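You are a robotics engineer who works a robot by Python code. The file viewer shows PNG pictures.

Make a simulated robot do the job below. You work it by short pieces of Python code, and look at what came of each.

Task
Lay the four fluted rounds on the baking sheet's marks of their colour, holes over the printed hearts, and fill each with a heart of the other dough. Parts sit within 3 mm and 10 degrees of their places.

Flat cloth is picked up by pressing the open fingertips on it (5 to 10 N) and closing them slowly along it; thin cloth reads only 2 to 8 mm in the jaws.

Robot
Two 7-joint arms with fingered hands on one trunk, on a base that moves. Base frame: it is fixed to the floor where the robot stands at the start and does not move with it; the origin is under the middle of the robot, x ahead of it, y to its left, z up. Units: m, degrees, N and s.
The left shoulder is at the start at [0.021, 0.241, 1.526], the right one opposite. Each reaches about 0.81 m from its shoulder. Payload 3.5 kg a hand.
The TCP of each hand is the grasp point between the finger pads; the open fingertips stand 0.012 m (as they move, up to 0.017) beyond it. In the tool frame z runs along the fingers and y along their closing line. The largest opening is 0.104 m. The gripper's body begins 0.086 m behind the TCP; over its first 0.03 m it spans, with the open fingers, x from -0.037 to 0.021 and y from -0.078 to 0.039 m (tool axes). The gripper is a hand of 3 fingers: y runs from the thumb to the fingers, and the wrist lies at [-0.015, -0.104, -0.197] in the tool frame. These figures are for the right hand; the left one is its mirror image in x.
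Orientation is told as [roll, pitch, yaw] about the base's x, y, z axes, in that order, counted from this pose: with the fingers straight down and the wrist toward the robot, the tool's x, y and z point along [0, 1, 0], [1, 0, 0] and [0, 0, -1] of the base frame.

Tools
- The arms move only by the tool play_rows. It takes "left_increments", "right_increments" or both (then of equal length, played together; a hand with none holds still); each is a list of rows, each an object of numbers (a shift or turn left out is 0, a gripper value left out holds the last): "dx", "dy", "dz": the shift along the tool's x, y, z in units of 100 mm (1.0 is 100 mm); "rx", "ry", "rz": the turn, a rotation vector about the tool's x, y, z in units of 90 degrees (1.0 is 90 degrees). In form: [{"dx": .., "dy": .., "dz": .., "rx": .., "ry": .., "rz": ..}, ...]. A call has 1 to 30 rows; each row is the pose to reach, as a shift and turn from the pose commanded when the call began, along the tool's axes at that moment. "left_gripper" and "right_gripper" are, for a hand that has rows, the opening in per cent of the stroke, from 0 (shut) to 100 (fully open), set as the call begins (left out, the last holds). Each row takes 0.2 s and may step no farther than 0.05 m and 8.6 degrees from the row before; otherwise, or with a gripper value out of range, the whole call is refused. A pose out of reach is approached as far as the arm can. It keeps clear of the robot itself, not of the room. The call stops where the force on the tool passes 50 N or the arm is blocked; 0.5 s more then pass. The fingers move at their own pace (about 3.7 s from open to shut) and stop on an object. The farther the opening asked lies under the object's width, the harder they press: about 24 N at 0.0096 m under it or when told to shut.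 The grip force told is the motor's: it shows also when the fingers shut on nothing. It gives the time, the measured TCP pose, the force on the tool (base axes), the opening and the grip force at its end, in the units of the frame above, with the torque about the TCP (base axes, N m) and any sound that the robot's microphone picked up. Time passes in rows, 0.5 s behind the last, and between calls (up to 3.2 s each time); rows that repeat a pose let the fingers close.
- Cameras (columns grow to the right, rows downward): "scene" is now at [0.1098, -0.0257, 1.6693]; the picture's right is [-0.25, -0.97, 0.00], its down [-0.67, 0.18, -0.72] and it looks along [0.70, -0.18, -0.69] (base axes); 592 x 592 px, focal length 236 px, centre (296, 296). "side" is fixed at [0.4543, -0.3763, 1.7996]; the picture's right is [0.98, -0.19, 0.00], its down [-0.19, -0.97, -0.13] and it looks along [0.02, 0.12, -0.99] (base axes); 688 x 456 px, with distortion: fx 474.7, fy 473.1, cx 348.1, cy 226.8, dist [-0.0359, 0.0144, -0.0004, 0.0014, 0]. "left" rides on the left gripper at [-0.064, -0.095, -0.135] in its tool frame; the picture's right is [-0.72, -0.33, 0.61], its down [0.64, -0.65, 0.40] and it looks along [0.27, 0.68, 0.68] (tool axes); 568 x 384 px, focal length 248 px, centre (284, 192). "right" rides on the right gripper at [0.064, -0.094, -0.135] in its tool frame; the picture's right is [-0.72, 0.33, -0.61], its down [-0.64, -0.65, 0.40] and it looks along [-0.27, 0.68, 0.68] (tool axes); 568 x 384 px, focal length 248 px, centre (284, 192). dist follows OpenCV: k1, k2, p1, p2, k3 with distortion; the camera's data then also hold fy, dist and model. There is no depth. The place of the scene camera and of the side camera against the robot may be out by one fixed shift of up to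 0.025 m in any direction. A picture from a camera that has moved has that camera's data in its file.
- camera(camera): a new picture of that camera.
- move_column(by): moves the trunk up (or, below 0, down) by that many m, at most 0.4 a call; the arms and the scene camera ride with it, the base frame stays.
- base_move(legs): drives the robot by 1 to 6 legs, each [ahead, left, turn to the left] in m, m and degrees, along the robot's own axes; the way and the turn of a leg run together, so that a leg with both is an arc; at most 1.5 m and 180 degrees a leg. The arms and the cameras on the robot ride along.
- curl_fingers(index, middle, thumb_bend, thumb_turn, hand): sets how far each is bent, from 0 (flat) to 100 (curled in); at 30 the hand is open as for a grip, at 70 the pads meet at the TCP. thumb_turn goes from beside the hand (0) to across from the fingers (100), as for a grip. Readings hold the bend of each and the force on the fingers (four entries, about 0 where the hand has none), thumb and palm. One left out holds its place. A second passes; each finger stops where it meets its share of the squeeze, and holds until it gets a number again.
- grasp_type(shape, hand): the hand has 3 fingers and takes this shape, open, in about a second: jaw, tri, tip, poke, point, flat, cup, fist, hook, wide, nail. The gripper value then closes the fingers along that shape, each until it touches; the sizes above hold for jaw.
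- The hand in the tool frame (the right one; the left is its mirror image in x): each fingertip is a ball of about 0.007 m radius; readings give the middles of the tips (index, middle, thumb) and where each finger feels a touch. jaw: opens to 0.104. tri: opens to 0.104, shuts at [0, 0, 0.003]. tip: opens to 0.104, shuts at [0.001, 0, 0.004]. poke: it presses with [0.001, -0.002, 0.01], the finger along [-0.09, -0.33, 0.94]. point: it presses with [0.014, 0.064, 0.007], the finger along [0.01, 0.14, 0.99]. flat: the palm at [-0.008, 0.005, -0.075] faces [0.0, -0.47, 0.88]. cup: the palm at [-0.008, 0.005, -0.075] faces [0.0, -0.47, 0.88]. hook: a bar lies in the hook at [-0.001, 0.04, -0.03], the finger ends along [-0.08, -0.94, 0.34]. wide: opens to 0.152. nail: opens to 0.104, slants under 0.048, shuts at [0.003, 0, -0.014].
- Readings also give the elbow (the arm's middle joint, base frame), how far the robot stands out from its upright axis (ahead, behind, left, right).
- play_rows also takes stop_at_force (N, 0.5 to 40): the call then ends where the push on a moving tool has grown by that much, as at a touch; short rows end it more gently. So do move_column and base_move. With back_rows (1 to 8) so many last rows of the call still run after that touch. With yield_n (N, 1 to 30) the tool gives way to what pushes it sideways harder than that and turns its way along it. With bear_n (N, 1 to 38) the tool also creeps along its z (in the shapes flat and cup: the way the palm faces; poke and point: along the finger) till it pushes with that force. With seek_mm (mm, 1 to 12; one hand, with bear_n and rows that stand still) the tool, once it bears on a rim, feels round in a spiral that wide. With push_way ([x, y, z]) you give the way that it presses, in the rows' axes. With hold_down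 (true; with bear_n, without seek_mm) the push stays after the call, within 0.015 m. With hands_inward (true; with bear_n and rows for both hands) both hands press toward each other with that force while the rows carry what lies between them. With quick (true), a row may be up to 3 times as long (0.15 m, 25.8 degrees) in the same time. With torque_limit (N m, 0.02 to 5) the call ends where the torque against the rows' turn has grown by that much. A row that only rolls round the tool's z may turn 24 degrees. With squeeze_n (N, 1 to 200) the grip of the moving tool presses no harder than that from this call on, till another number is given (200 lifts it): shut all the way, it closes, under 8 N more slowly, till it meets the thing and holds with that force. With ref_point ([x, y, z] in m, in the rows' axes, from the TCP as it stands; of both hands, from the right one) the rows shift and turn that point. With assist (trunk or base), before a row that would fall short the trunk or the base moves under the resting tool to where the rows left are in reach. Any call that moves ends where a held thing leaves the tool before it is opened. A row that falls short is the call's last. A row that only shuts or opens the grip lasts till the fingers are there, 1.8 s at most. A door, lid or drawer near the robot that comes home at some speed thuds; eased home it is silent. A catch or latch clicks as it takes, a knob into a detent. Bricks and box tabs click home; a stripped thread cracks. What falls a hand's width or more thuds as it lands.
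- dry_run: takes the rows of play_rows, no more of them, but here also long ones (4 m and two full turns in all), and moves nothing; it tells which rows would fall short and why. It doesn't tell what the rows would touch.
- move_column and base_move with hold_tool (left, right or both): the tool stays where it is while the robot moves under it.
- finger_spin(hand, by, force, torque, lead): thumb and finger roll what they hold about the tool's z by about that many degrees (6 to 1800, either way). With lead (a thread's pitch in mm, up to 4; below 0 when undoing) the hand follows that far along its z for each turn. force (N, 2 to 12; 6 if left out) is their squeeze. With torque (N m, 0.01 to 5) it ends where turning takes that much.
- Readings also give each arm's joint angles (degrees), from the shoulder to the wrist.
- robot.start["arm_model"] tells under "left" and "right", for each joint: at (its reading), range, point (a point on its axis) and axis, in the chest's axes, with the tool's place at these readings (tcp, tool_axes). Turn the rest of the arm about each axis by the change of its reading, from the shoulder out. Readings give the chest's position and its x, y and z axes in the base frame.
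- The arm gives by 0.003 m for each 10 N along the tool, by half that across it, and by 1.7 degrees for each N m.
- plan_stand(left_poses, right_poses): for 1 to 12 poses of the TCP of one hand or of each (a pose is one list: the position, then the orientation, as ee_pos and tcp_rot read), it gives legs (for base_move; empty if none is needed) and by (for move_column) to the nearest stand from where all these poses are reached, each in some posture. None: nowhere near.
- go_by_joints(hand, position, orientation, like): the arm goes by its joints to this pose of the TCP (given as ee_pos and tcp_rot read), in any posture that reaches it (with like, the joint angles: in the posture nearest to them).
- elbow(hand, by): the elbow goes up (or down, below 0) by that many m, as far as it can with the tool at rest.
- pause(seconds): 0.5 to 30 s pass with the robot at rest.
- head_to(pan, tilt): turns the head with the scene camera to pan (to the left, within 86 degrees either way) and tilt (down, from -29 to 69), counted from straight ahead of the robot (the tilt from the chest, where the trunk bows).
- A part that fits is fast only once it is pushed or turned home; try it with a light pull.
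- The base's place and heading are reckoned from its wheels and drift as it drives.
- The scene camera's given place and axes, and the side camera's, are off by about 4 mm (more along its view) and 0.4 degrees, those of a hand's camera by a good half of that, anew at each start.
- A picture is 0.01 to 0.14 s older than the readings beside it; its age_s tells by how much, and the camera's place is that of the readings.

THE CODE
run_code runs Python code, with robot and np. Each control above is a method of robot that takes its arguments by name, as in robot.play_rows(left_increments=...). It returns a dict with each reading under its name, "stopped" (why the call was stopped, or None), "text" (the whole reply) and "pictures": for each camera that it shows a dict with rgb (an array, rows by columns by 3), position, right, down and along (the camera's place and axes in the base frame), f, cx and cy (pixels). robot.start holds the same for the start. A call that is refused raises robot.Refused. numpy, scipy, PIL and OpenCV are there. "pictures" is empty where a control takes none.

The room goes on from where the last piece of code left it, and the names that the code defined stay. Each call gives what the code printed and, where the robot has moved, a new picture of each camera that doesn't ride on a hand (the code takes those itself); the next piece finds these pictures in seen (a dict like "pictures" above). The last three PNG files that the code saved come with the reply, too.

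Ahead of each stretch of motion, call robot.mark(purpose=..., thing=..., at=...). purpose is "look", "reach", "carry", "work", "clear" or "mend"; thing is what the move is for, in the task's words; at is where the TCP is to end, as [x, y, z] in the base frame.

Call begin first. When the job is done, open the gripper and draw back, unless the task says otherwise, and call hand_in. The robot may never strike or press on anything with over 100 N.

Request:
begin()

```text
The code runs in /workdir/runs/start0.
time_s: 0.0
left_ee_pos: [0.2835, -0.0114, 1.0646]
left_tcp_rot: [0.1, 0.0, 0.0]
left_ft_force: [-0.3, 0.1, -0.5]
left_ft_torque: [-0.01, 0.01, 0.0]
left_gripper_width: 0.1036
left_grasp_force: 0.0
left_shape: jaw
left_bend: [30.0, 30.0, 30.0, 97.0]
left_finger forces: [0.0, 0.0, 0.0, 0.0, 0.0, 0.0]
left_fingertips: [[-0.0058, 0.0576, 0.0023], [0.0109, 0.0591, 0.0046], [0.0004, -0.0591, 0.0012]]
left_joint angles: [1.9, 5.8, -60.3, 107.9, -27.6, -84.8, 59.0]
left_elbow: [0.0468, 0.2456, 1.2233]
right_ee_pos: [0.3196, -0.3442, 1.0477]
right_tcp_rot: [0.1, -0.1, 0.1]
right_ft_force: [-0.1, 1.0, -0.1]
right_ft_torque: [0.02, 0.01, -0.02]
right_gripper_width: 0.1036
right_grasp_force: 0.0
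right_shape: jaw
right_bend: [30.0, 30.0, 30.0, 97.0]
right_finger forces: [0.1, 0.0, 0.0, 0.0, 0.0, 0.0]
right_fingertips: [[0.0061, 0.0579, 0.0031], [-0.0108, 0.0587, 0.0045], [-0.0003, -0.0591, 0.0022]]
right_joint angles: [-24.3, 38.2, -3.1, 114.8, 19.1, -49.1, 23.1]
right_elbow: [-0.0482, -0.4255, 1.2957]
trunk travel left (down, up): [-0.62, 0.134]
robot x, y, heading: [0.0035, -0.0028, 0.0]
stands out: [0.396, 0.24, 0.314, 0.498]
chest position: [0.0026, 0.0002, 1.5262]
chest axes: [[1.0, 0.0, -0.0039], [0.0, 1.0, 0.0], [0.0039, 0.0, 1.0]]
head pan, tilt: [-14.7, 43.7]
at 0 s; pictures: scene, side
```

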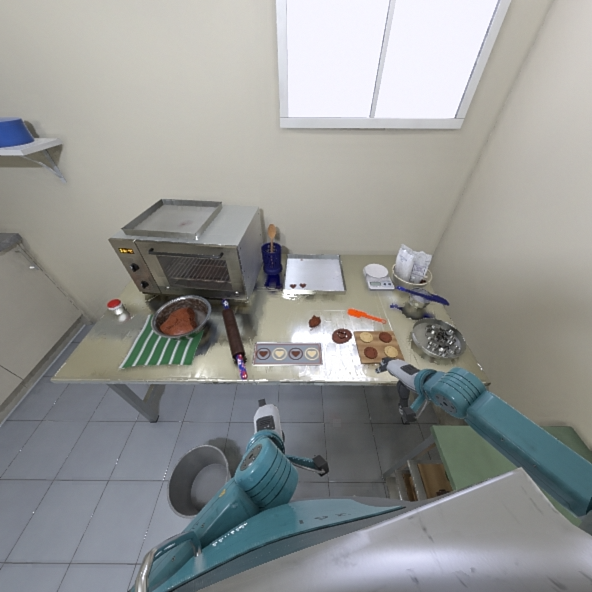

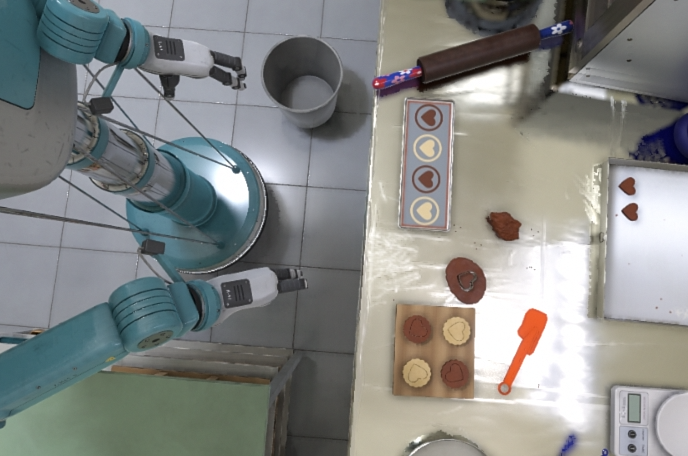

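```python
import numpy as np, cv2
from PIL import Image
S=robot.start
print(S.keys())
for k,p in S['pictures'].items():
    print(k,{a:(b if a!='rgb' else b.shape) for a,b in p.items()})
print(S['arm_model'])
def crop(p,box,s,name):
    im=Image.fromarray(p['rgb'] if isinstance(p,dict) else p).crop(box)
    im=im.resize((im.width*s,im.height*s),Image.BICUBIC); im.save(name)
p=S['pictures']['side']
crop(p,(380,290,500,410),8,'a.png')
crop(p,(380,90,480,240),7,'b.png')
crop(S['pictures']['scene'],(240,300,420,390),6,'c.png')
```

```text
dict_keys(['stopped', 'text', 'time_s', 'left_ee_pos', 'left_tcp_rot', 'left_ft_force', 'left_ft_torque', 'left_gripper_width', 'left_grasp_force', 'left_shape', 'left_bend', 'left_finger forces', 'left_fingertips', 'left_joint angles', 'left_elbow', 'right_ee_pos', 'right_tcp_rot', 'right_ft_force', 'right_ft_torque', 'right_gripper_width', 'right_grasp_force', 'right_shape', 'right_bend', 'right_finger forces', 'right_fingertips', 'right_joint angles', 'right_elbow', 'trunk travel left (down, up)', 'robot x, y, heading', 'stands out', 'chest position', 'chest axes', 'head pan, tilt', 'pictures', 'arm_model'])
scene {'position': array([ 0.1098, -0.0257,  1.6693]), 'right': array([-0.2537, -0.9673,  0.    ]), 'down': array([-0.6677,  0.1751, -0.7236]), 'along': array([ 0.6999, -0.1836, -0.6903]), 'f': 236.2, 'cx': 296.0, 'cy': 296.0, 'age_s': 0.028, 'rgb': (592, 592, 3)}
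right {'position': array([ 0.2246, -0.2783,  1.184 ]), 'right': array([ 0.3281, -0.7184,  0.6134]), 'down': array([-0.6527, -0.6418, -0.4026]), 'along': array([ 0.6829, -0.2683, -0.6795]), 'f': 247.6, 'cx': 284.0, 'cy': 192.0, 'age_s': 0.045, 'rgb': (384, 568, 3)}
left {'position': array([ 0.1877, -0.0761,  1.1992]), 'right': array([-0.3265, -0.7193, -0.6133]), 'down': array([-0.6529,  0.6408, -0.4039]), 'along': array([ 0.6835,  0.2684, -0.6788]), 'f': 247.6, 'cx': 284.0, 'cy': 192.0, 'age_s': 0.045, 'rgb': (384, 568, 3)}
side {'position': array([ 0.4543, -0.3763,  1.7996]), 'right': array([ 0.9824, -0.1867,  0.    ]), 'down': array([-0.1852, -0.9745, -0.127 ]), 'along': array([ 0.0237,  0.1248, -0.9919]), 'f': 474.7, 'cx': 348.1, 'cy': 226.8, 'fy': 473.1, 'dist': array([-0.0359,  0.0144, -0.0004,  0.0014,  0.    ]), 'model': 'radial', 'age_s': 0.047, 'rgb': (456, 688, 3)}
{'left': {'at': [1.93, 5.79, -60.35, 107.87, -27.6, -84.77, 59.03], 'range': [[-66.0, 170.0], [-23.0, 147.0], [-147.0, 147.0], [2.0, 144.0], [-164.0, 164.0], [-115.0, 115.0], [-172.0, 172.0]], 'point': [[0.02, 0.1735, 0.0], [0.02, 0.2405, 0.0], [0.023, 0.2496, -0.09], [0.0444, 0.2461, -0.3019], [0.0909, 0.1652, -0.3086], [0.1786, 0.0035, -0.2636], [0.2119, 0.0035, -0.3074]], 'axis': [[0.0, -1.0, 0.0], [0.9994, 0.0, 0.0336], [-0.0334, -0.1009, 0.9943], [-0.8669, -0.4922, -0.0791], [-0.4631, 0.8539, -0.2375], [-0.6828, -0.5146, -0.5186], [-0.6049, 0.0001, 0.7963]], 'slides': [False, False, False, False, False, False, False], 'tcp': [0.2838, -0.0116, -0.4605], 'tool_axes': [[0.0001, 1.0, -0.0001], [1.0, -0.0001, 0.0039], [0.0039, -0.0001, -1.0]]}, 'right': {'at': [-24.32, 38.18, -3.09, 114.76, 19.09, -49.11, 23.09], 'range': [[-66.0, 170.0], [-23.0, 147.0], [-147.0, 147.0], [2.0, 144.0], [-164.0, 164.0],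 [-115.0, 115.0], [-172.0, 172.0]], 'point': [[0.02, -0.1735, 0.0], [0.02, -0.2405, 0.0], [-0.0093, -0.2965, -0.0648], [-0.0519, -0.4257, -0.2287], [0.035, -0.4149, -0.2617], [0.2148, -0.3586, -0.2808], [0.248, -0.3586, -0.3246]], 'axis': [[0.0, -1.0, 0.0], [-0.9113, 0.0, 0.4118], [-0.3237, -0.6182, -0.7163], [0.3033, -0.7849, 0.5403], [0.9494, 0.2973, -0.1009], [0.3132, -0.9195, 0.2375], [0.6048, 0.0003, -0.7964]], 'slides': [False, False, False, False, False, False, False], 'tcp': [0.3199, -0.3434, -0.4777], 'tool_axes': [[-0.001, 1.0, -0.0003], [1.0, 0.001, 0.0037], [0.0037, -0.0003, -1.0]]}}
at 0 s; pictures: a.png, b.png, c.png
```

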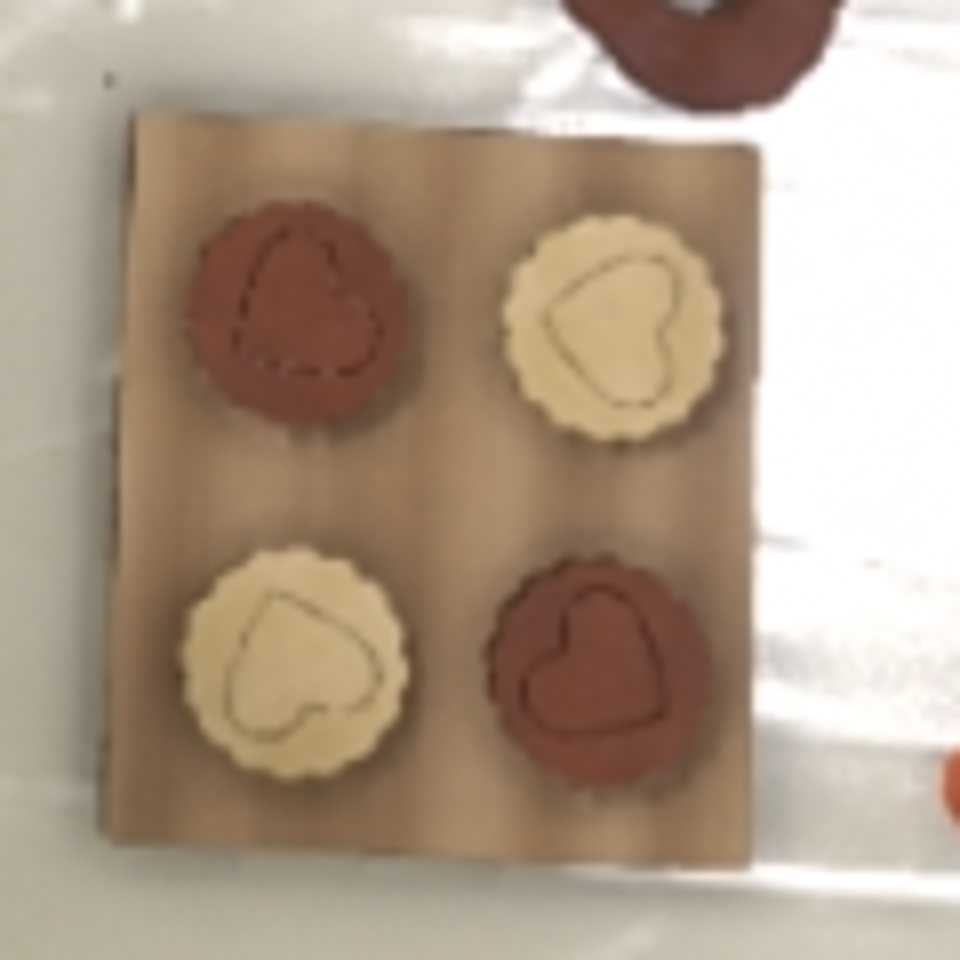

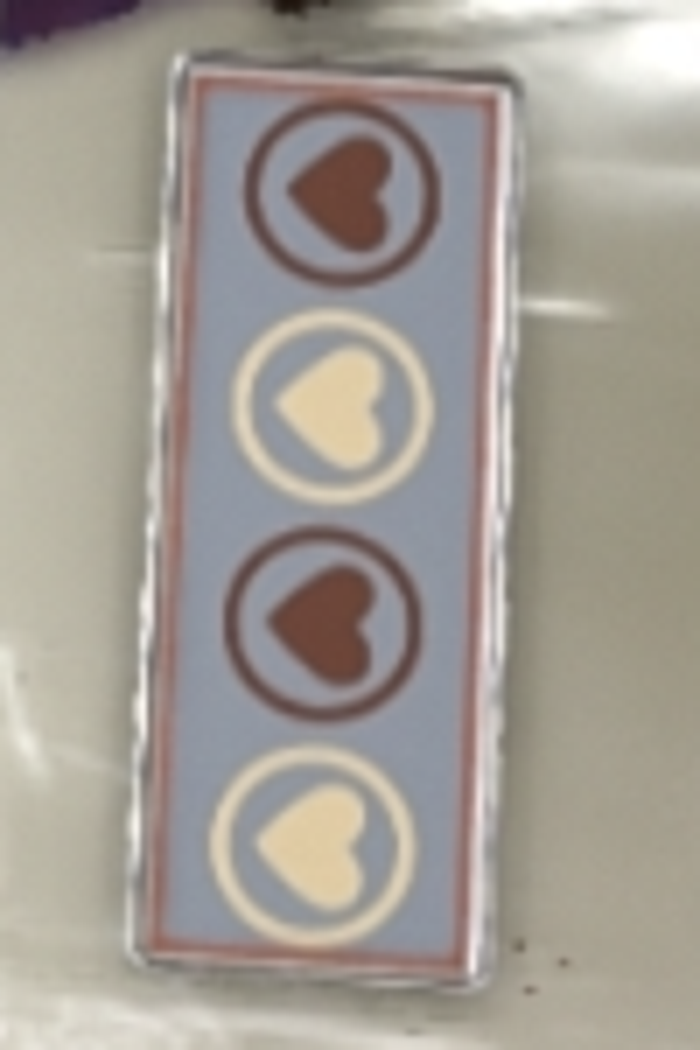

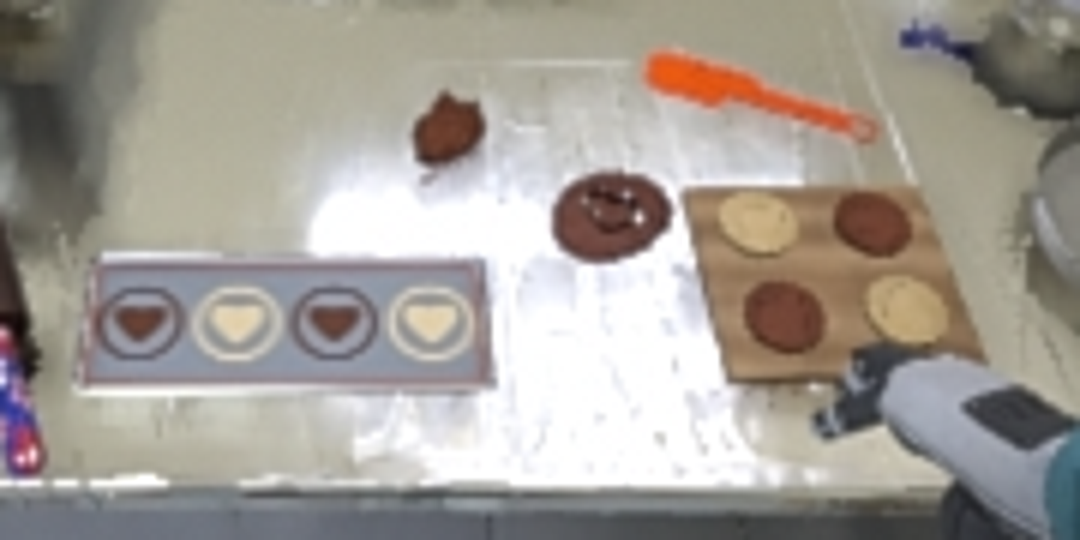

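```python
def ray(p,u,v):
    fy=p.get('fy',p['f'])
    if 'dist' in p:
        K=np.array([[p['f'],0,p['cx']],[0,fy,p['cy']],[0,0,1]])
        x,y=cv2.undistortPoints(np.array([[[u,v]]],float),K,np.array(p['dist'],float))[0,0]
    else:
        x=(u-p['cx'])/p['f'];y=(v-p['cy'])/fy
    d=np.array(p['right'])*x+np.array(p['down'])*y+np.array(p['along'])
    return np.array(p['position'],float),d/np.linalg.norm(d)
def onz(p,u,v,z):
    o,d=ray(p,u,v); return o+d*(z-o[2])/d[2]
def tri(obs):
    A=np.zeros((3,3));b=np.zeros(3);rs=[]
    for p,u,v in obs:
        o,d=ray(p,u,v);M=np.eye(3)-np.outer(d,d);A+=M;b+=M@o;rs.append((o,M))
    X=np.linalg.solve(A,b)
    return X,[np.linalg.norm(M@(X-o)) for o,M in rs]
np.set_printoptions(precision=4,suppress=True,linewidth=160)
P0=S['pictures']
sd,sc=P0['side'],P0['scene']
pairs={'m1':((380+343/7,90+193/7),(240+140/6,300+323/6)),'m2':((380+333/7,90+407/7),(240+238/6,300+323/6)),'m3':((380+323/7,90+624/7),(240+334/6,300+323/6)),'m4':((380+313/7,90+846/7),(240+432/6,300+323/6)),
'rA':((380+298/8,290+312/8),(240+784/6,300+316/6)),'rB':((380+614/8,290+327/8),(240+758/6,300+222/6)),'rC':((380+296/8,290+662/8),(240+907/6,300+310/6)),'rD':((380+600/8,290+670/8),(240+873/6,300+222/6))}
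for k,(a,b) in pairs.items(): print(k,tri([(sd,*a),(sc,*b)]))
crop(P0['right'],(0,0,568,384),2,'a.png');crop(P0['left'],(0,0,568,384),2,'b.png');crop(P0['scene'],(0,150,592,592),2,'c.png')
```

```text
m1 (array([ 0.7068, -0.0331,  0.7629]), [np.float64(0.00025506903375461734), np.float64(0.00025506903375453104)])
m2 (array([ 0.6885, -0.103 ,  0.7628]), [np.float64(0.0002119088356295875), np.float64(0.00021190883562956225)])
m3 (array([ 0.6709, -0.1719,  0.7616]), [np.float64(0.0006193075554752951), np.float64(0.0006193075554754683)])
m4 (array([ 0.6528, -0.2419,  0.7614]), [np.float64(0.0004944028230168719), np.float64(0.0004944028230169225)])
rA (array([ 0.5828, -0.4887,  0.7776]), [np.float64(0.0018052545133528729), np.float64(0.001805254513352708)])
rB (array([ 0.6638, -0.5085,  0.7785]), [np.float64(0.001510265068302605), np.float64(0.0015102650683027272)])
rC (array([ 0.5637, -0.577 ,  0.7794]), [np.float64(0.00181229056343574), np.float64(0.0018122905634356812)])
rD (array([ 0.6416, -0.5946,  0.7781]), [np.float64(0.0016169780042847727), np.float64(0.0016169780042847891)])
at 0 s; pictures: a.png, b.png, c.png
```

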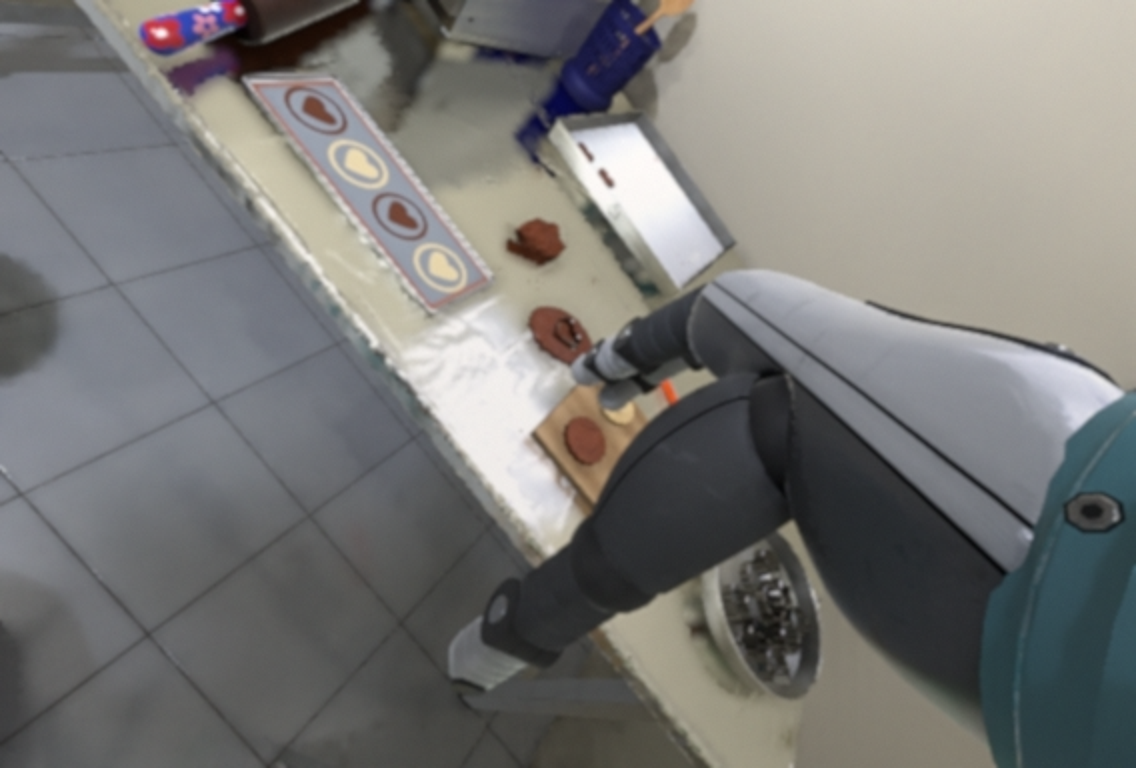

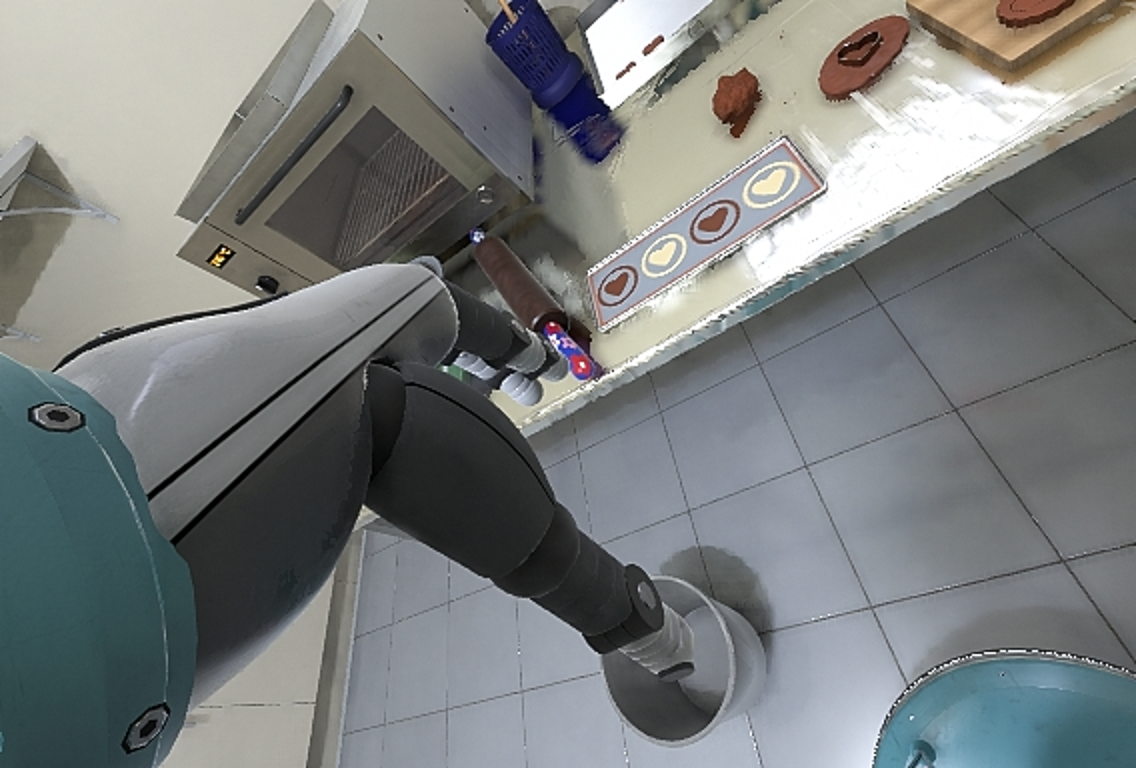

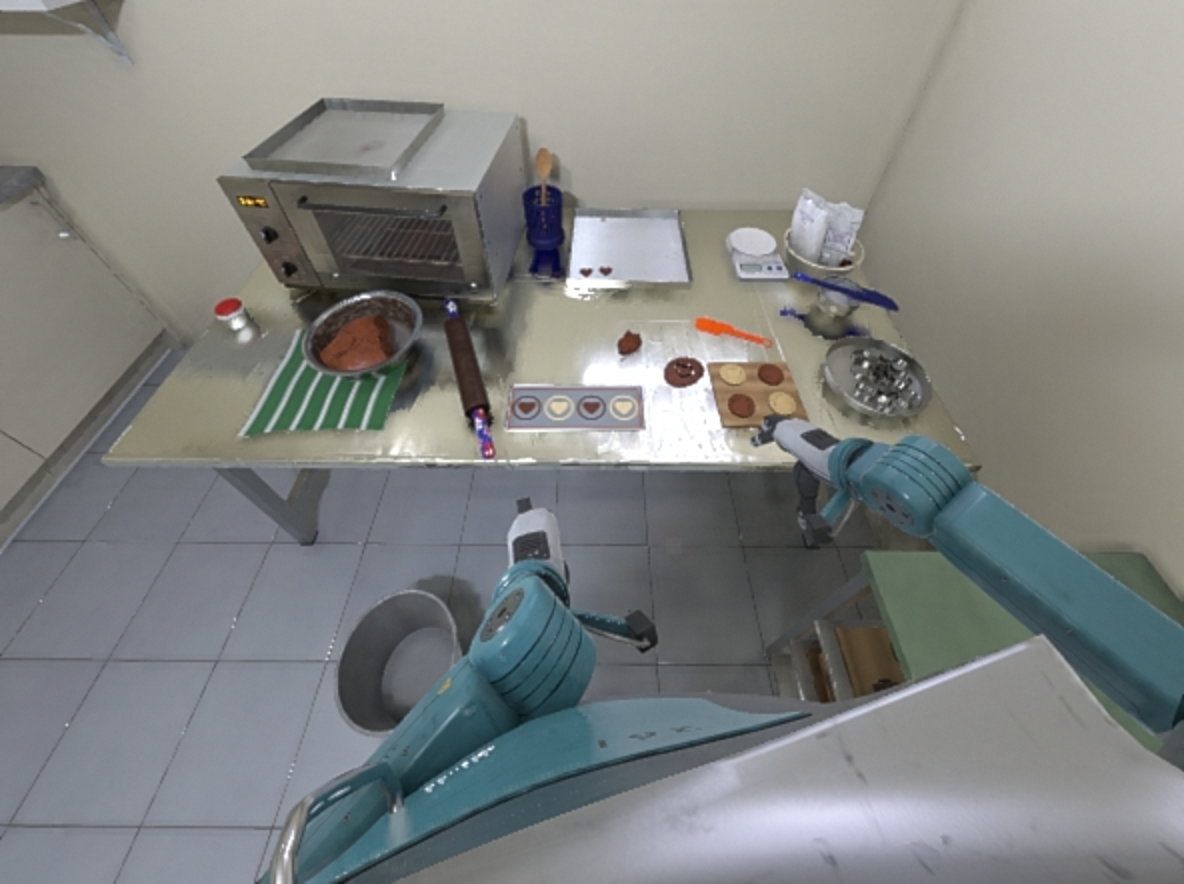

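```python
L,Rr=P0['left'],P0['right']
hp={'m1':((617/2,286/2),(316/2,109/2)),'m2':((663/2,255/2),(358/2,163/2)),'m3':((714/2,221/2),(400/2,215/2)),'m4':((771/2,184/2),(440/2,267/2))}
for k,(a,b) in hp.items(): print(k,tri([(L,*a),(Rr,*b)]))
print('bucket',tri([(sd,302,75),(sc,398/2,661/2)]),tri([(sd,302,75),(L,668/2,660/2)]))
print('bucket rim',[onz(sd,u,v,0.27) for u,v in [(262,75),(343,75),(302,36),(302,114)]])
print('green corner',tri([(sd,272,372),(sc,864/2,552/2)]),tri([(sd,293,352),(sc,864/2,552/2)]))
print('table edge',[onz(sd,u,v,0.76) for u,v in [(381,0),(366,230),(349,450)]])
print('base',[onz(sd,u,v,0.05) for u,v in [(268,205),(198,276),(196,138)]])
crop(sd,(0,200,400,456),3,'a.png');crop(sc,(350,380,592,592),4,'b.png');crop(sd,(0,0,400,300),3,'c.png')
```

```text
m1 (array([ 0.7063, -0.0293,  0.7619]), [np.float64(0.000719479452799893), np.float64(0.0007194794527997164)])
m2 (array([ 0.6879, -0.0992,  0.7622]), [np.float64(0.00011679830305442569), np.float64(0.00011679830305442882)])
m3 (array([ 0.6706, -0.1691,  0.7623]), [np.float64(0.0003851381690795525), np.float64(0.00038513816907961683)])
m4 (array([ 0.6525, -0.239 ,  0.7612]), [np.float64(0.0002153395768990733), np.float64(0.00021533957689910847)])
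bucket (array([0.4632, 0.0133, 1.2103]), [np.float64(0.0974784231299654), np.float64(0.09747842312996532)]) (array([0.4332, 0.3891, 0.205 ]), [np.float64(0.0005829230337032471), np.float64(0.0005829230337032969)])
bucket rim [array([0.3001, 0.3846, 0.27  ]), array([0.571 , 0.3322, 0.27  ]), array([0.4585, 0.4993, 0.27  ]), array([0.4101, 0.2216, 0.27  ])]
green corner (array([ 0.3925, -0.4173,  1.3656]), [np.float64(0.02714878403747826), np.float64(0.027148784037478106)]) (array([ 0.4046, -0.4139,  1.3573]), [np.float64(0.014979169095952318), np.float64(0.0149791690959525)])
table edge [array([0.6569, 0.2742, 0.76  ]), array([ 0.5166, -0.2599,  0.76  ]), array([ 0.3922, -0.7111,  0.76  ])]
base [array([ 0.2169, -0.0191,  0.05  ]), array([-0.0817, -0.2331,  0.05  ]), array([-0.0122,  0.2904,  0.05  ])]
at 0 s; pictures: a.png, b.png, c.png
```

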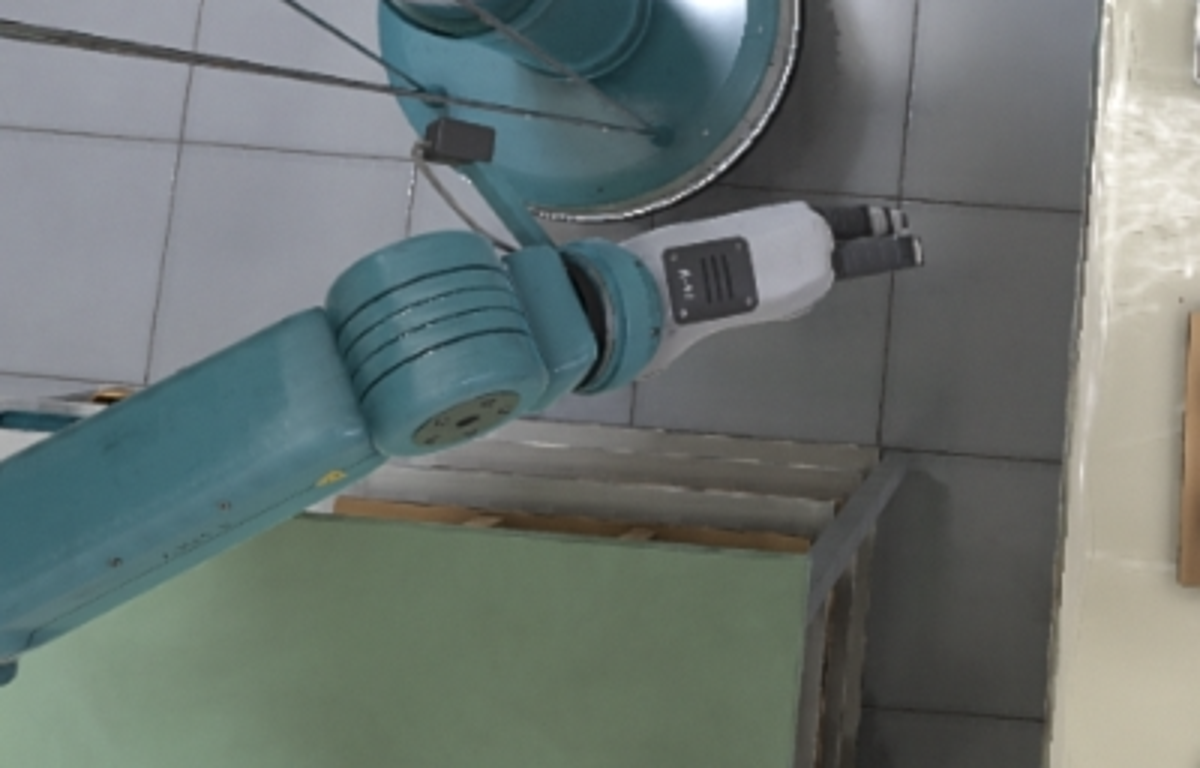

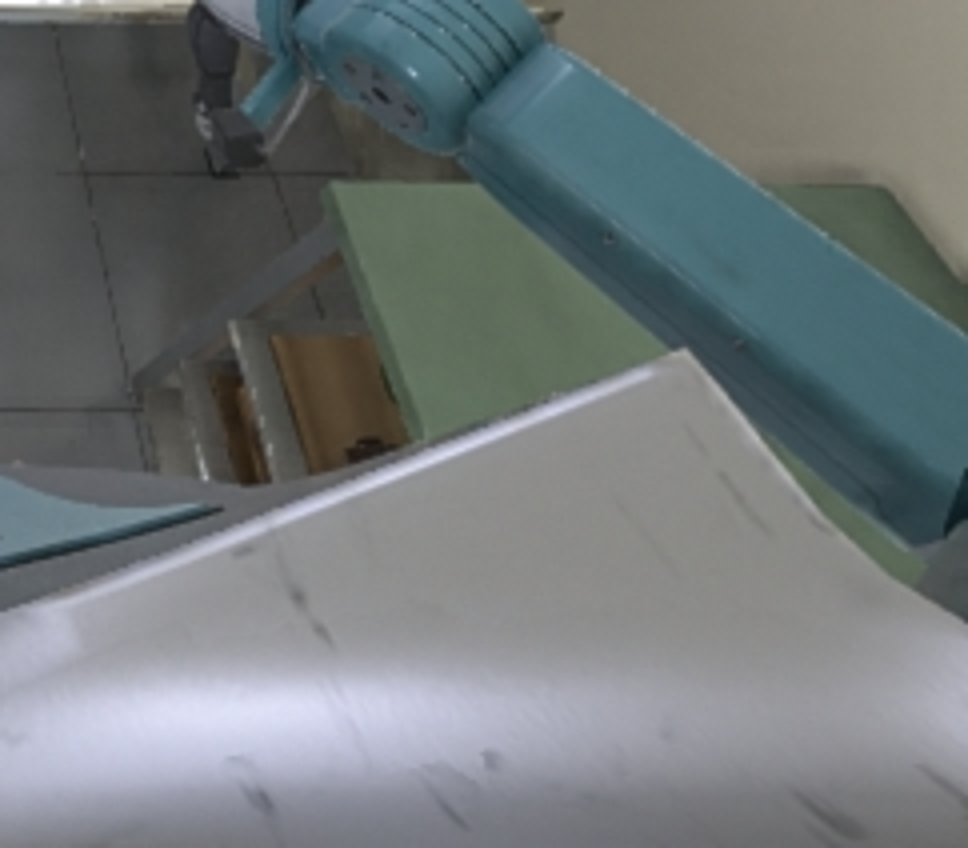

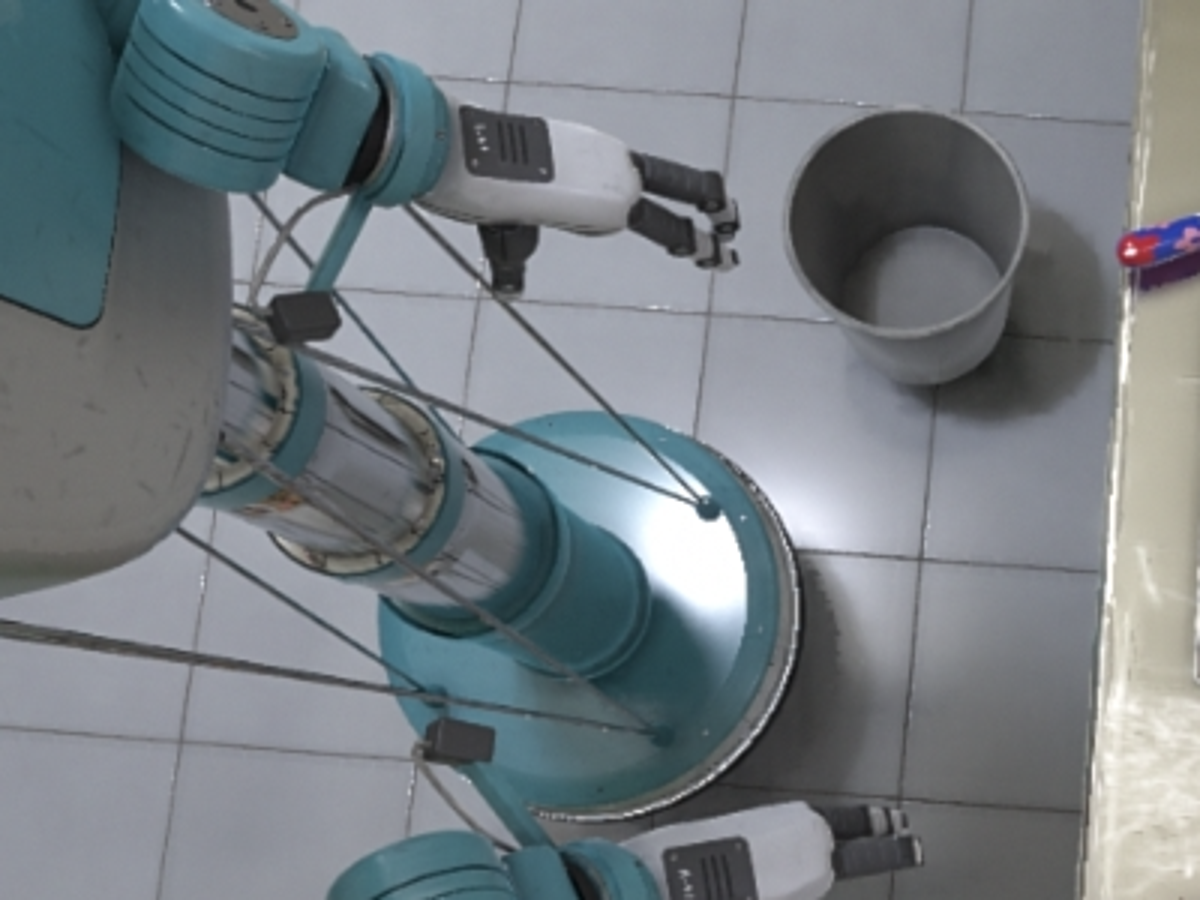

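```python
from scipy.spatial.transform import Rotation as Rot
from scipy.optimize import least_squares
print('green corner',tri([(sd,270,387),(sc,432.3,425.7)]), onz(sd,294,350,0))
def proj(p,X):
    X=np.asarray(X,float);d=X-np.array(p['position'])
    Rm=np.array([p['right'],p['down'],p['along']])
    c=d@Rm.T
    x=c[...,0]/c[...,2];y=c[...,1]/c[...,2]
    if 'dist' in p:
        k1,k2,p1,p2,k3=p['dist'];r2=x*x+y*y;f=1+k1*r2+k2*r2**2+k3*r2**3
        x,y=x*f+2*p1*x*y+p2*(r2+2*x*x),y*f+p1*(r2+2*y*y)+2*p2*x*y
    return np.stack([p['cx']+p['f']*x,p['cy']+p.get('fy',p['f'])*y],-1)
def ortho(p,c,z,half,res,img=None,interp=cv2.INTER_CUBIC):
    # top view: up=+x, left=+y ; pixel coords: continuous (pixel centre at +0.5)
    if np.isscalar(half): half=(half,half)
    nx=int(round(2*half[0]/res));ny=int(round(2*half[1]/res))
    xs=c[0]+half[0]-(np.arange(nx)+.5)*res; ys=c[1]+half[1]-(np.arange(ny)+.5)*res
    X,Y=np.meshgrid(xs,ys,indexing='ij')
    uv=proj(p,np.stack([X,Y,np.full_like(X,z)],-1)).astype(np.float32)-0.5
    return cv2.remap(p['rgb'] if img is None else img,uv[...,0],uv[...,1],interp)
def cam(name,n=1):
    ps=[robot.camera(camera=name)['pictures'][name] for i in range(n)]
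    p=dict(ps[-1]); p['rgbf']=np.mean([q['rgb'].astype(np.float32) for q in ps],0); p['rgb']=np.clip(p['rgbf']+.5,0,255).astype(np.uint8)
    p['sd']=float(np.std([q['rgb'].astype(float) for q in ps],0).mean())
    return p
sd0=cam('side',8);print(sd0['sd'])
Image.fromarray(ortho(sd0,(0.613,-0.542),0.778,0.1,0.0002)).save('a.png')
Image.fromarray(ortho(sd0,(0.68,-0.137),0.762,(0.1,0.18),0.0003)).save('b.png')
Image.fromarray(ortho(sd0,(0.65,-0.3),0.76,(0.4,0.6),0.001)).save('c.png')
print(robot.camera(camera='side')['text'])
```

```text
green corner (array([ 0.2591, -0.5464,  0.7941]), [np.float64(0.0014934615154745434), np.float64(0.0014934615154745293)]) [ 0.2135 -0.5668  0.    ]
0.7003516182865317
taken
at 0 s; pictures: a.png, b.png, c.png
```

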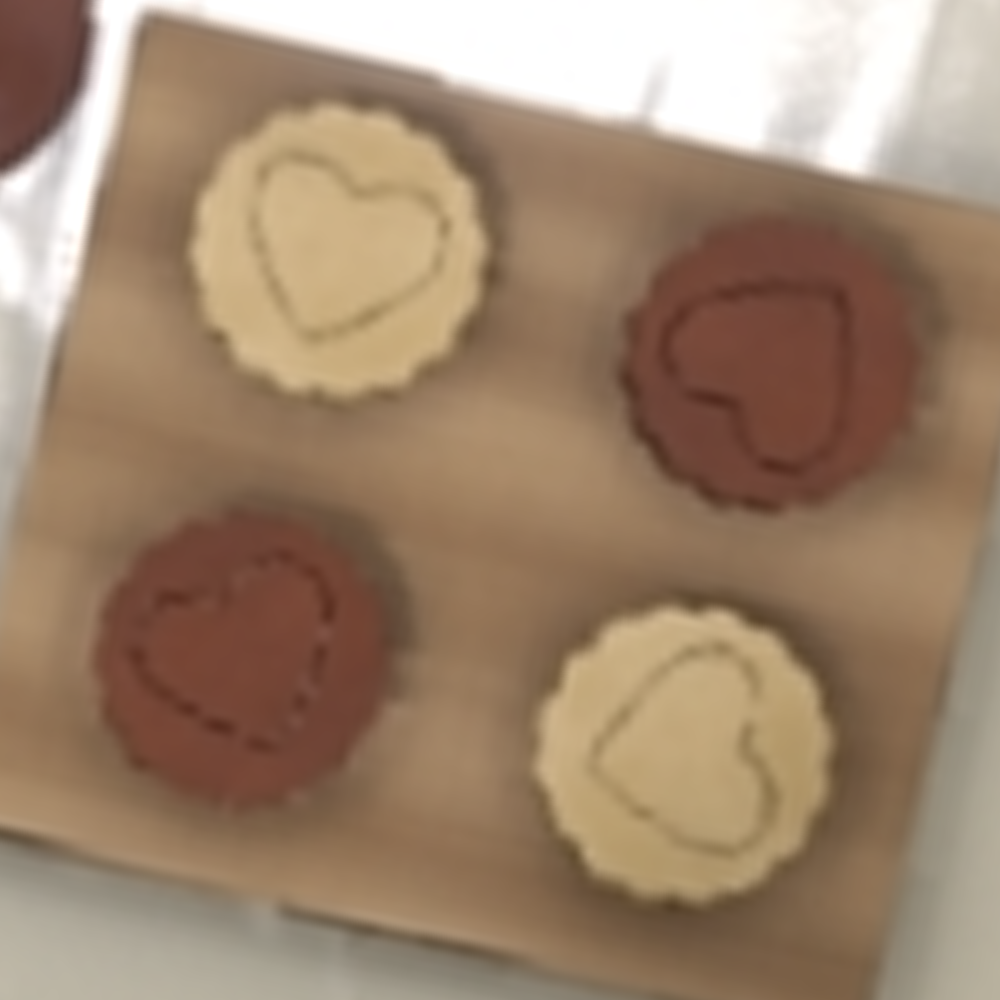

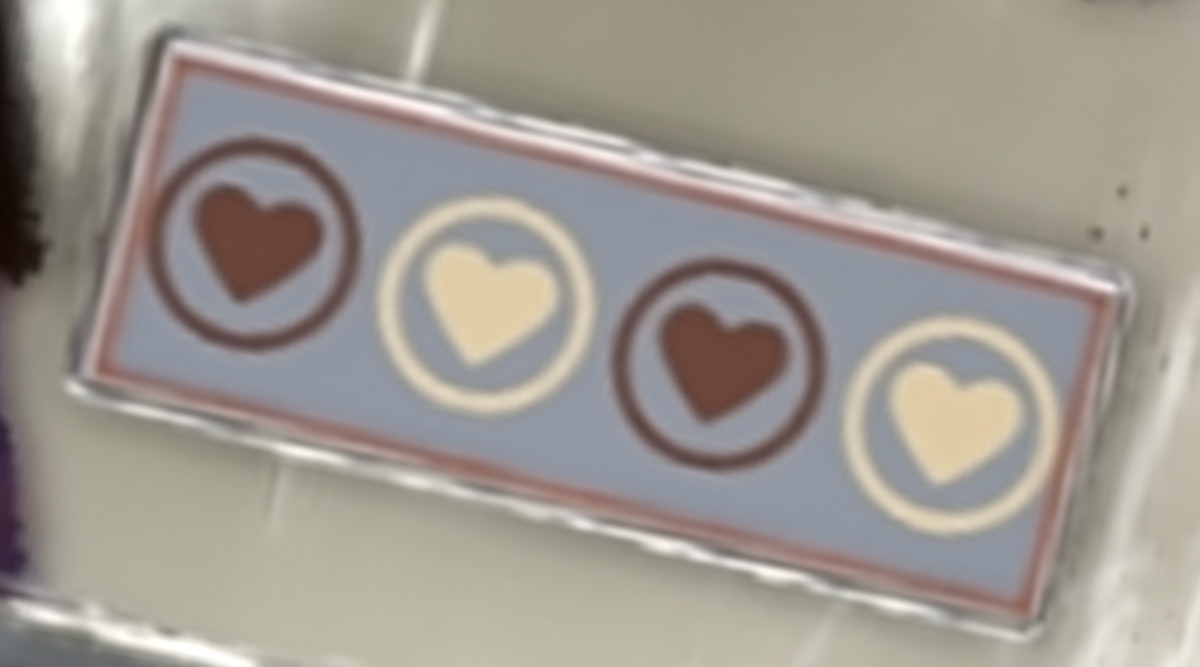

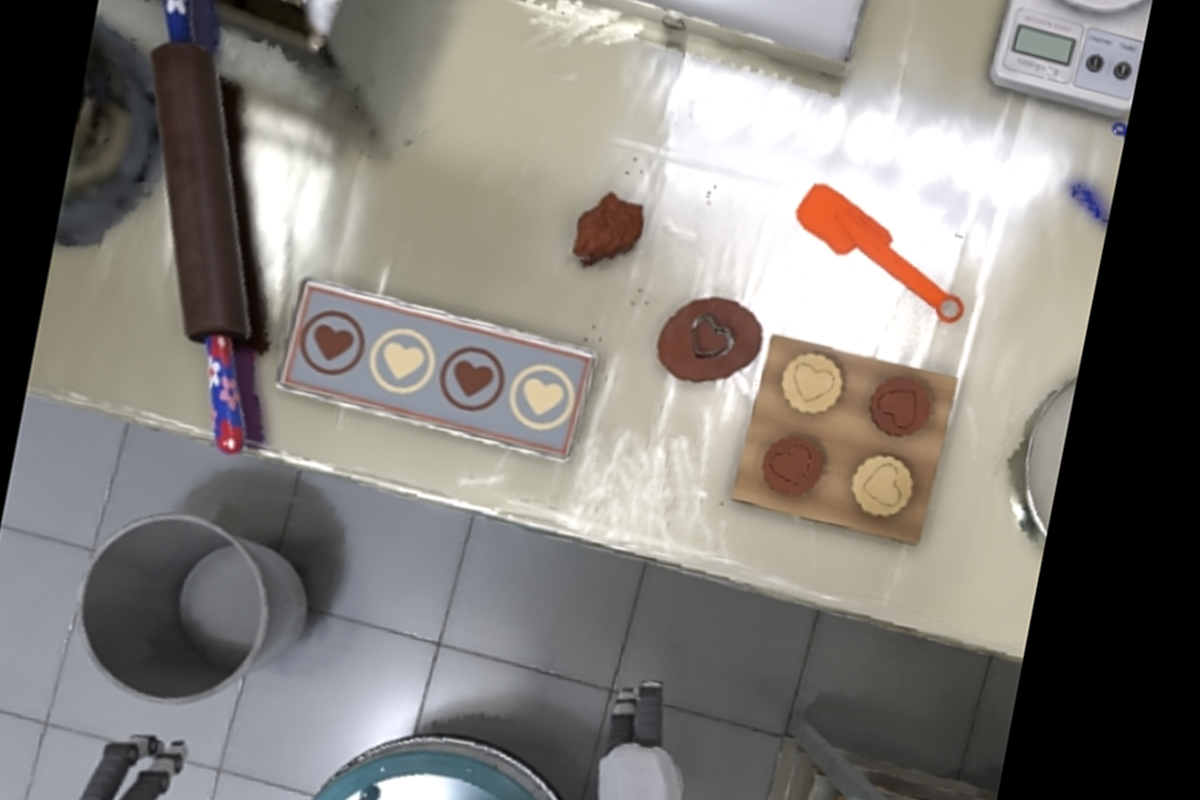

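```python
AM=S['arm_model']
R0=np.array([[0,1,0],[1,0,0],[0,0,-1]],float).T
def Rtool(rpy): return Rot.from_euler('xyz',rpy,degrees=True).as_matrix()@R0
def rodr(a,t):
    K=np.array([[0,-a[2],a[1]],[a[2],0,-a[0]],[-a[1],a[0],0]]);return np.eye(3)+np.sin(t)*K+(1-np.cos(t))*K@K
def fk(hand,q,allp=False):
    m=AM[hand];R=np.eye(3);t=np.zeros(3);pts=[]
    for i in range(7):
        a=np.array(m['axis'][i]);a=a/np.linalg.norm(a);p=np.array(m['point'][i])
        pts.append(R@p+t)
        Ri=rodr(a,np.radians(q[i]-m['at'][i]))
        t=R@(p-Ri@p)+t;R=R@Ri
    P=R@np.array(m['tcp'])+t;RT=R@np.array(m['tool_axes']).T
    return (P,RT,np.array(pts)) if allp else (P,RT)
def ik(hand,P,RT,q0,w=2e-5):
    m=AM[hand];lo,hi=np.array(m['range']).T
    def f(q):
        p,r=fk(hand,q);return np.r_[(p-P),0.2*Rot.from_matrix(r@RT.T).as_rotvec(),w*(q-q0)]
    s=least_squares(f,np.clip(q0,lo+3.1,hi-3.1),bounds=(lo+3,hi-3),x_scale=30,max_nfev=40)
    return s.x,np.linalg.norm(s.fun[:6])
pts=np.array(AM['right']['point']);print(np.linalg.norm(pts[3]-pts[1]),np.linalg.norm(pts[5]-pts[3]))
for q4 in (2,10,20,30,45,60,90): 
    q=np.array(AM['right']['at']);q[3]=q4;pp=fk('right',q,True)[2];print(q4,np.linalg.norm(pp[5]-pp[1]))
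loc={'m1':(0.7063,-0.0293),'m2':(0.688,-0.099),'m3':(0.6706,-0.169),'m4':(0.6525,-0.239),'A':(0.583,-0.487),'B':(0.664,-0.507),'C':(0.563,-0.576),'D':(0.641,-0.593)}
def tochest(st,P,RT):
    Rz=Rot.from_euler('z',st[2],degrees=True).as_matrix()
    return Rz.T@(np.array(P)-np.array([st[0],st[1],st[3]])),Rz.T@RT
st=(0.29,-0.08,-15,1.25)
qn=np.array([10,30,0,90,0,-40,0.])
for k,xy in loc.items():
    print(k)
    for yaw in (-120,-90,-60,-30,0,35,60,90,120,165):
        P,RT=tochest(st,(*xy,0.78),Rtool((0,0,yaw)))
        q,e=ik('right',P,RT,qn)
        if e<0.003: print('  ',yaw,np.round(q),round(e,4),'elbow',fk('right',q,True)[2][3].round(2))
```

```text
0.30293949891026095 0.27990303678238293
2 0.5809128572005534
10 0.5828030645384874
20 0.5811794605009438
30 0.5751397326541027
45 0.5579101080926203
60 0.5311523540547748
90 0.45105248632009926
m1
   0 [ 21. -20. -54.  63. -20. -64.  47.] 0.0 elbow [ 0.14 -0.12 -0.25]
   35 [ 27. -11. -56.  66.  12. -54.   7.] 0.0 elbow [ 0.17 -0.16 -0.25]
   60 [ 36. -10. -59.  58.  42. -52. -27.] 0.0001 elbow [ 0.2  -0.16 -0.23]
   90 [ 48. -20. -59.  28.  71. -59. -75.] 0.0004 elbow [ 0.24 -0.11 -0.17]
m2
   -30 [ 14. -20. -47.  70. -37. -79.  67.] 0.0 elbow [ 0.11 -0.12 -0.26]
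   0 [ 13. -11. -46.  81. -19. -67.  36.] 0.0001 elbow [ 0.1  -0.16 -0.28]
   35 [ 21.  -1. -50.  81.  16. -59.  -0.] 0.0 elbow [ 0.15 -0.21 -0.27]
   60 [ 24.  -4. -41.  73.  35. -64. -39.] 0.0 elbow [ 0.16 -0.2  -0.26]
   90 [ 32. -14. -29.  54.  40. -78. -78.] 0.0001 elbow [ 0.19 -0.15 -0.23]
m3
   -90 [  35.  -20.  -59.   49.   -8. -108.  129.] 0.0001 elbow [ 0.19 -0.11 -0.22]
   -60 [ 14. -20. -41.  71. -43. -93.  87.] 0.0 elbow [ 0.11 -0.12 -0.26]
   -30 [  2. -18. -32.  86. -42. -72.  50.] 0.0 elbow [ 0.05 -0.13 -0.28]
   0 [  6.  -4. -38.  93. -15. -67.  25.] 0.0001 elbow [ 0.07 -0.2  -0.3 ]
   35 [ 12.   3. -35.  91.  19. -64. -16.] 0.0 elbow [ 0.11 -0.24 -0.29]
   60 [ 19.   4. -35.  83.  39. -69. -44.] 0.0 elbow [ 0.14 -0.24 -0.28]
   90 [ 28.  -2. -30.  66.  48. -83. -78.] 0.0001 elbow [ 0.18 -0.21 -0.25]
   120 [  43.   -7.  -40.   41.   58.  -90. -106.] 0.0001 elbow [ 0.24 -0.18 -0.2 ]
m4
   -90 [  16.  -20.  -30.   69.  -44. -104.  104.] 0.0 elbow [ 0.12 -0.12 -0.26]
   -60 [  3. -20. -26.  86. -52. -84.  71.] 0.0 elbow [ 0.06 -0.13 -0.28]
   -30 [ -4. -15. -23.  97. -38. -69.  37.] 0.0 elbow [ 0.03 -0.15 -0.29]
   0 [ -0.  -1. -26. 102.  -8. -65.  12.] 0.0 elbow [ 0.04 -0.22 -0.3 ]
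   35 [ 10.  13. -32.  97.  28. -63. -19.] 0.0 elbow [ 0.1  -0.29 -0.29]
   60 [ 17.  13. -30.  88.  47. -71. -49.] 0.0 elbow [ 0.13 -0.29 -0.28]
   90 [ 29.  11. -36.  72.  61. -82. -78.] 0.0 elbow [ 0.18 -0.28 -0.25]
   120 [  37.    0.  -30.   53.   52.  -99. -109.] 0.0001 elbow [ 0.22 -0.23 -0.23]
   165 [  52.  -18.  -16.   17.   16. -105. -158.] 0.0002 elbow [ 0.26 -0.14 -0.16]
A
   -120 [  15.  -11.    8.   84.  -50. -101.   92.] 0.0 elbow [ 0.12 -0.18 -0.28]
   -90 [  4. -10.   6.  97. -44. -86.  66.] 0.0 elbow [ 0.07 -0.19 -0.29]
   -60 [ -4.  -4.   6. 106. -26. -73.  39.] 0.0 elbow [ 0.03 -0.22 -0.3 ]
   -30 [ -9.  12.   3. 109.   2. -65.  17.] 0.0 elbow [ 0.  -0.3 -0.3]
   0 [ -7.  34.  -6. 104.  34. -54.  -3.] 0.0 elbow [ 0.02 -0.41 -0.25]
   35 [  1.  34.  -3.  91.  62. -66. -53.] 0.0 elbow [ 0.05 -0.41 -0.25]
   60 [ 11.  31.  -4.  79.  67. -83. -80.] 0.0 elbow [ 0.1  -0.39 -0.25]
   90 [  24.   29.  -11.   64.   66.  -98. -107.] 0.0001 elbow [ 0.16 -0.38 -0.23]
   120 [  35.   25.  -18.   52.   57. -110. -134.] 0.0 elbow [ 0.2  -0.36 -0.21]
   165 [  44.   25.  -49.   50.   59. -112. -164.] 0.0004 elbow [ 0.23 -0.35 -0.19]
B
   -120 [ 33.  -5.   3.  56. -41. -98. 103.] 0.0 elbow [ 0.21 -0.22 -0.24]
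   -90 [ 20.  -3.   0.  76. -39. -86.  75.] 0.0 elbow [ 0.15 -0.22 -0.27]
   -60 [ 11.   0.   2.  88. -26. -72.  45.] 0.0 elbow [ 0.11 -0.24 -0.29]
   -30 [  8.  11.   0.  92.   1. -64.  16.] 0.0 elbow [ 0.09 -0.3  -0.29]
   0 [ 10.  26.  -8.  86.  34. -57. -11.] 0.0 elbow [ 0.1  -0.37 -0.26]
   35 [ 20.  24.  -2.  70.  55. -71. -62.] 0.0 elbow [ 0.14 -0.36 -0.25]
   60 [ 32.  24.  -7.  51.  62. -82. -89.] 0.0 elbow [ 0.19 -0.36 -0.22]
C
   -120 [ 17.  -3.  16.  82. -44. -96.  85.] 0.0 elbow [ 0.13 -0.23 -0.28]
   -90 [  7.  -4.  17.  95. -36. -80.  57.] 0.0 elbow [ 0.08 -0.23 -0.3 ]
   -60 [ -1.   4.  17. 102. -14. -69.  31.] 0.0 elbow [ 0.04 -0.27 -0.3 ]
   -30 [ -8.  23.  10. 101.  17. -60.  12.] 0.0 elbow [ 0.01 -0.36 -0.28]
   0 [ -7.  39.   3.  93.  51. -52. -20.] 0.0 elbow [ 0.02 -0.43 -0.24]
   35 [  5.  35.   8.  77.  68. -73. -69.] 0.0 elbow [ 0.07 -0.42 -0.24]
   60 [ 18.  36.   1.  62.  71. -87. -95.] 0.0 elbow [ 0.12 -0.42 -0.22]
   90 [  34.   31.   -3.   42.   58. -102. -125.] 0.0001 elbow [ 0.19 -0.4  -0.2 ]
   120 [  47.   24.   -3.   23.   33. -108. -157.] 0.0001 elbow [ 0.24 -0.36 -0.17]
D
   -120 [ 33.   4.   7.  55. -37. -93.  97.] 0.0 elbow [ 0.21 -0.26 -0.24]
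   -90 [ 21.   2.  10.  74. -35. -80.  66.] 0.0 elbow [ 0.15 -0.26 -0.27]
   -60 [ 13.   7.  11.  84. -17. -67.  36.] 0.0 elbow [ 0.11 -0.28 -0.29]
   -30 [  9.  21.   5.  85.  14. -59.  10.] 0.0 elbow [ 0.09 -0.35 -0.27]
   0 [ 12.  31.   0.  76.  46. -56. -27.] 0.0 elbow [ 0.1  -0.4  -0.25]
   35 [ 26.  30.   3.  53.  61. -74. -77.] 0.0001 elbow [ 0.16 -0.39 -0.22]
   60 [  50.   25.   18.   15.   37.  -83. -115.] 0.0004 elbow [ 0.24 -0.38 -0.15]
at 0 s; pictures: none, as the robot has not moved
```

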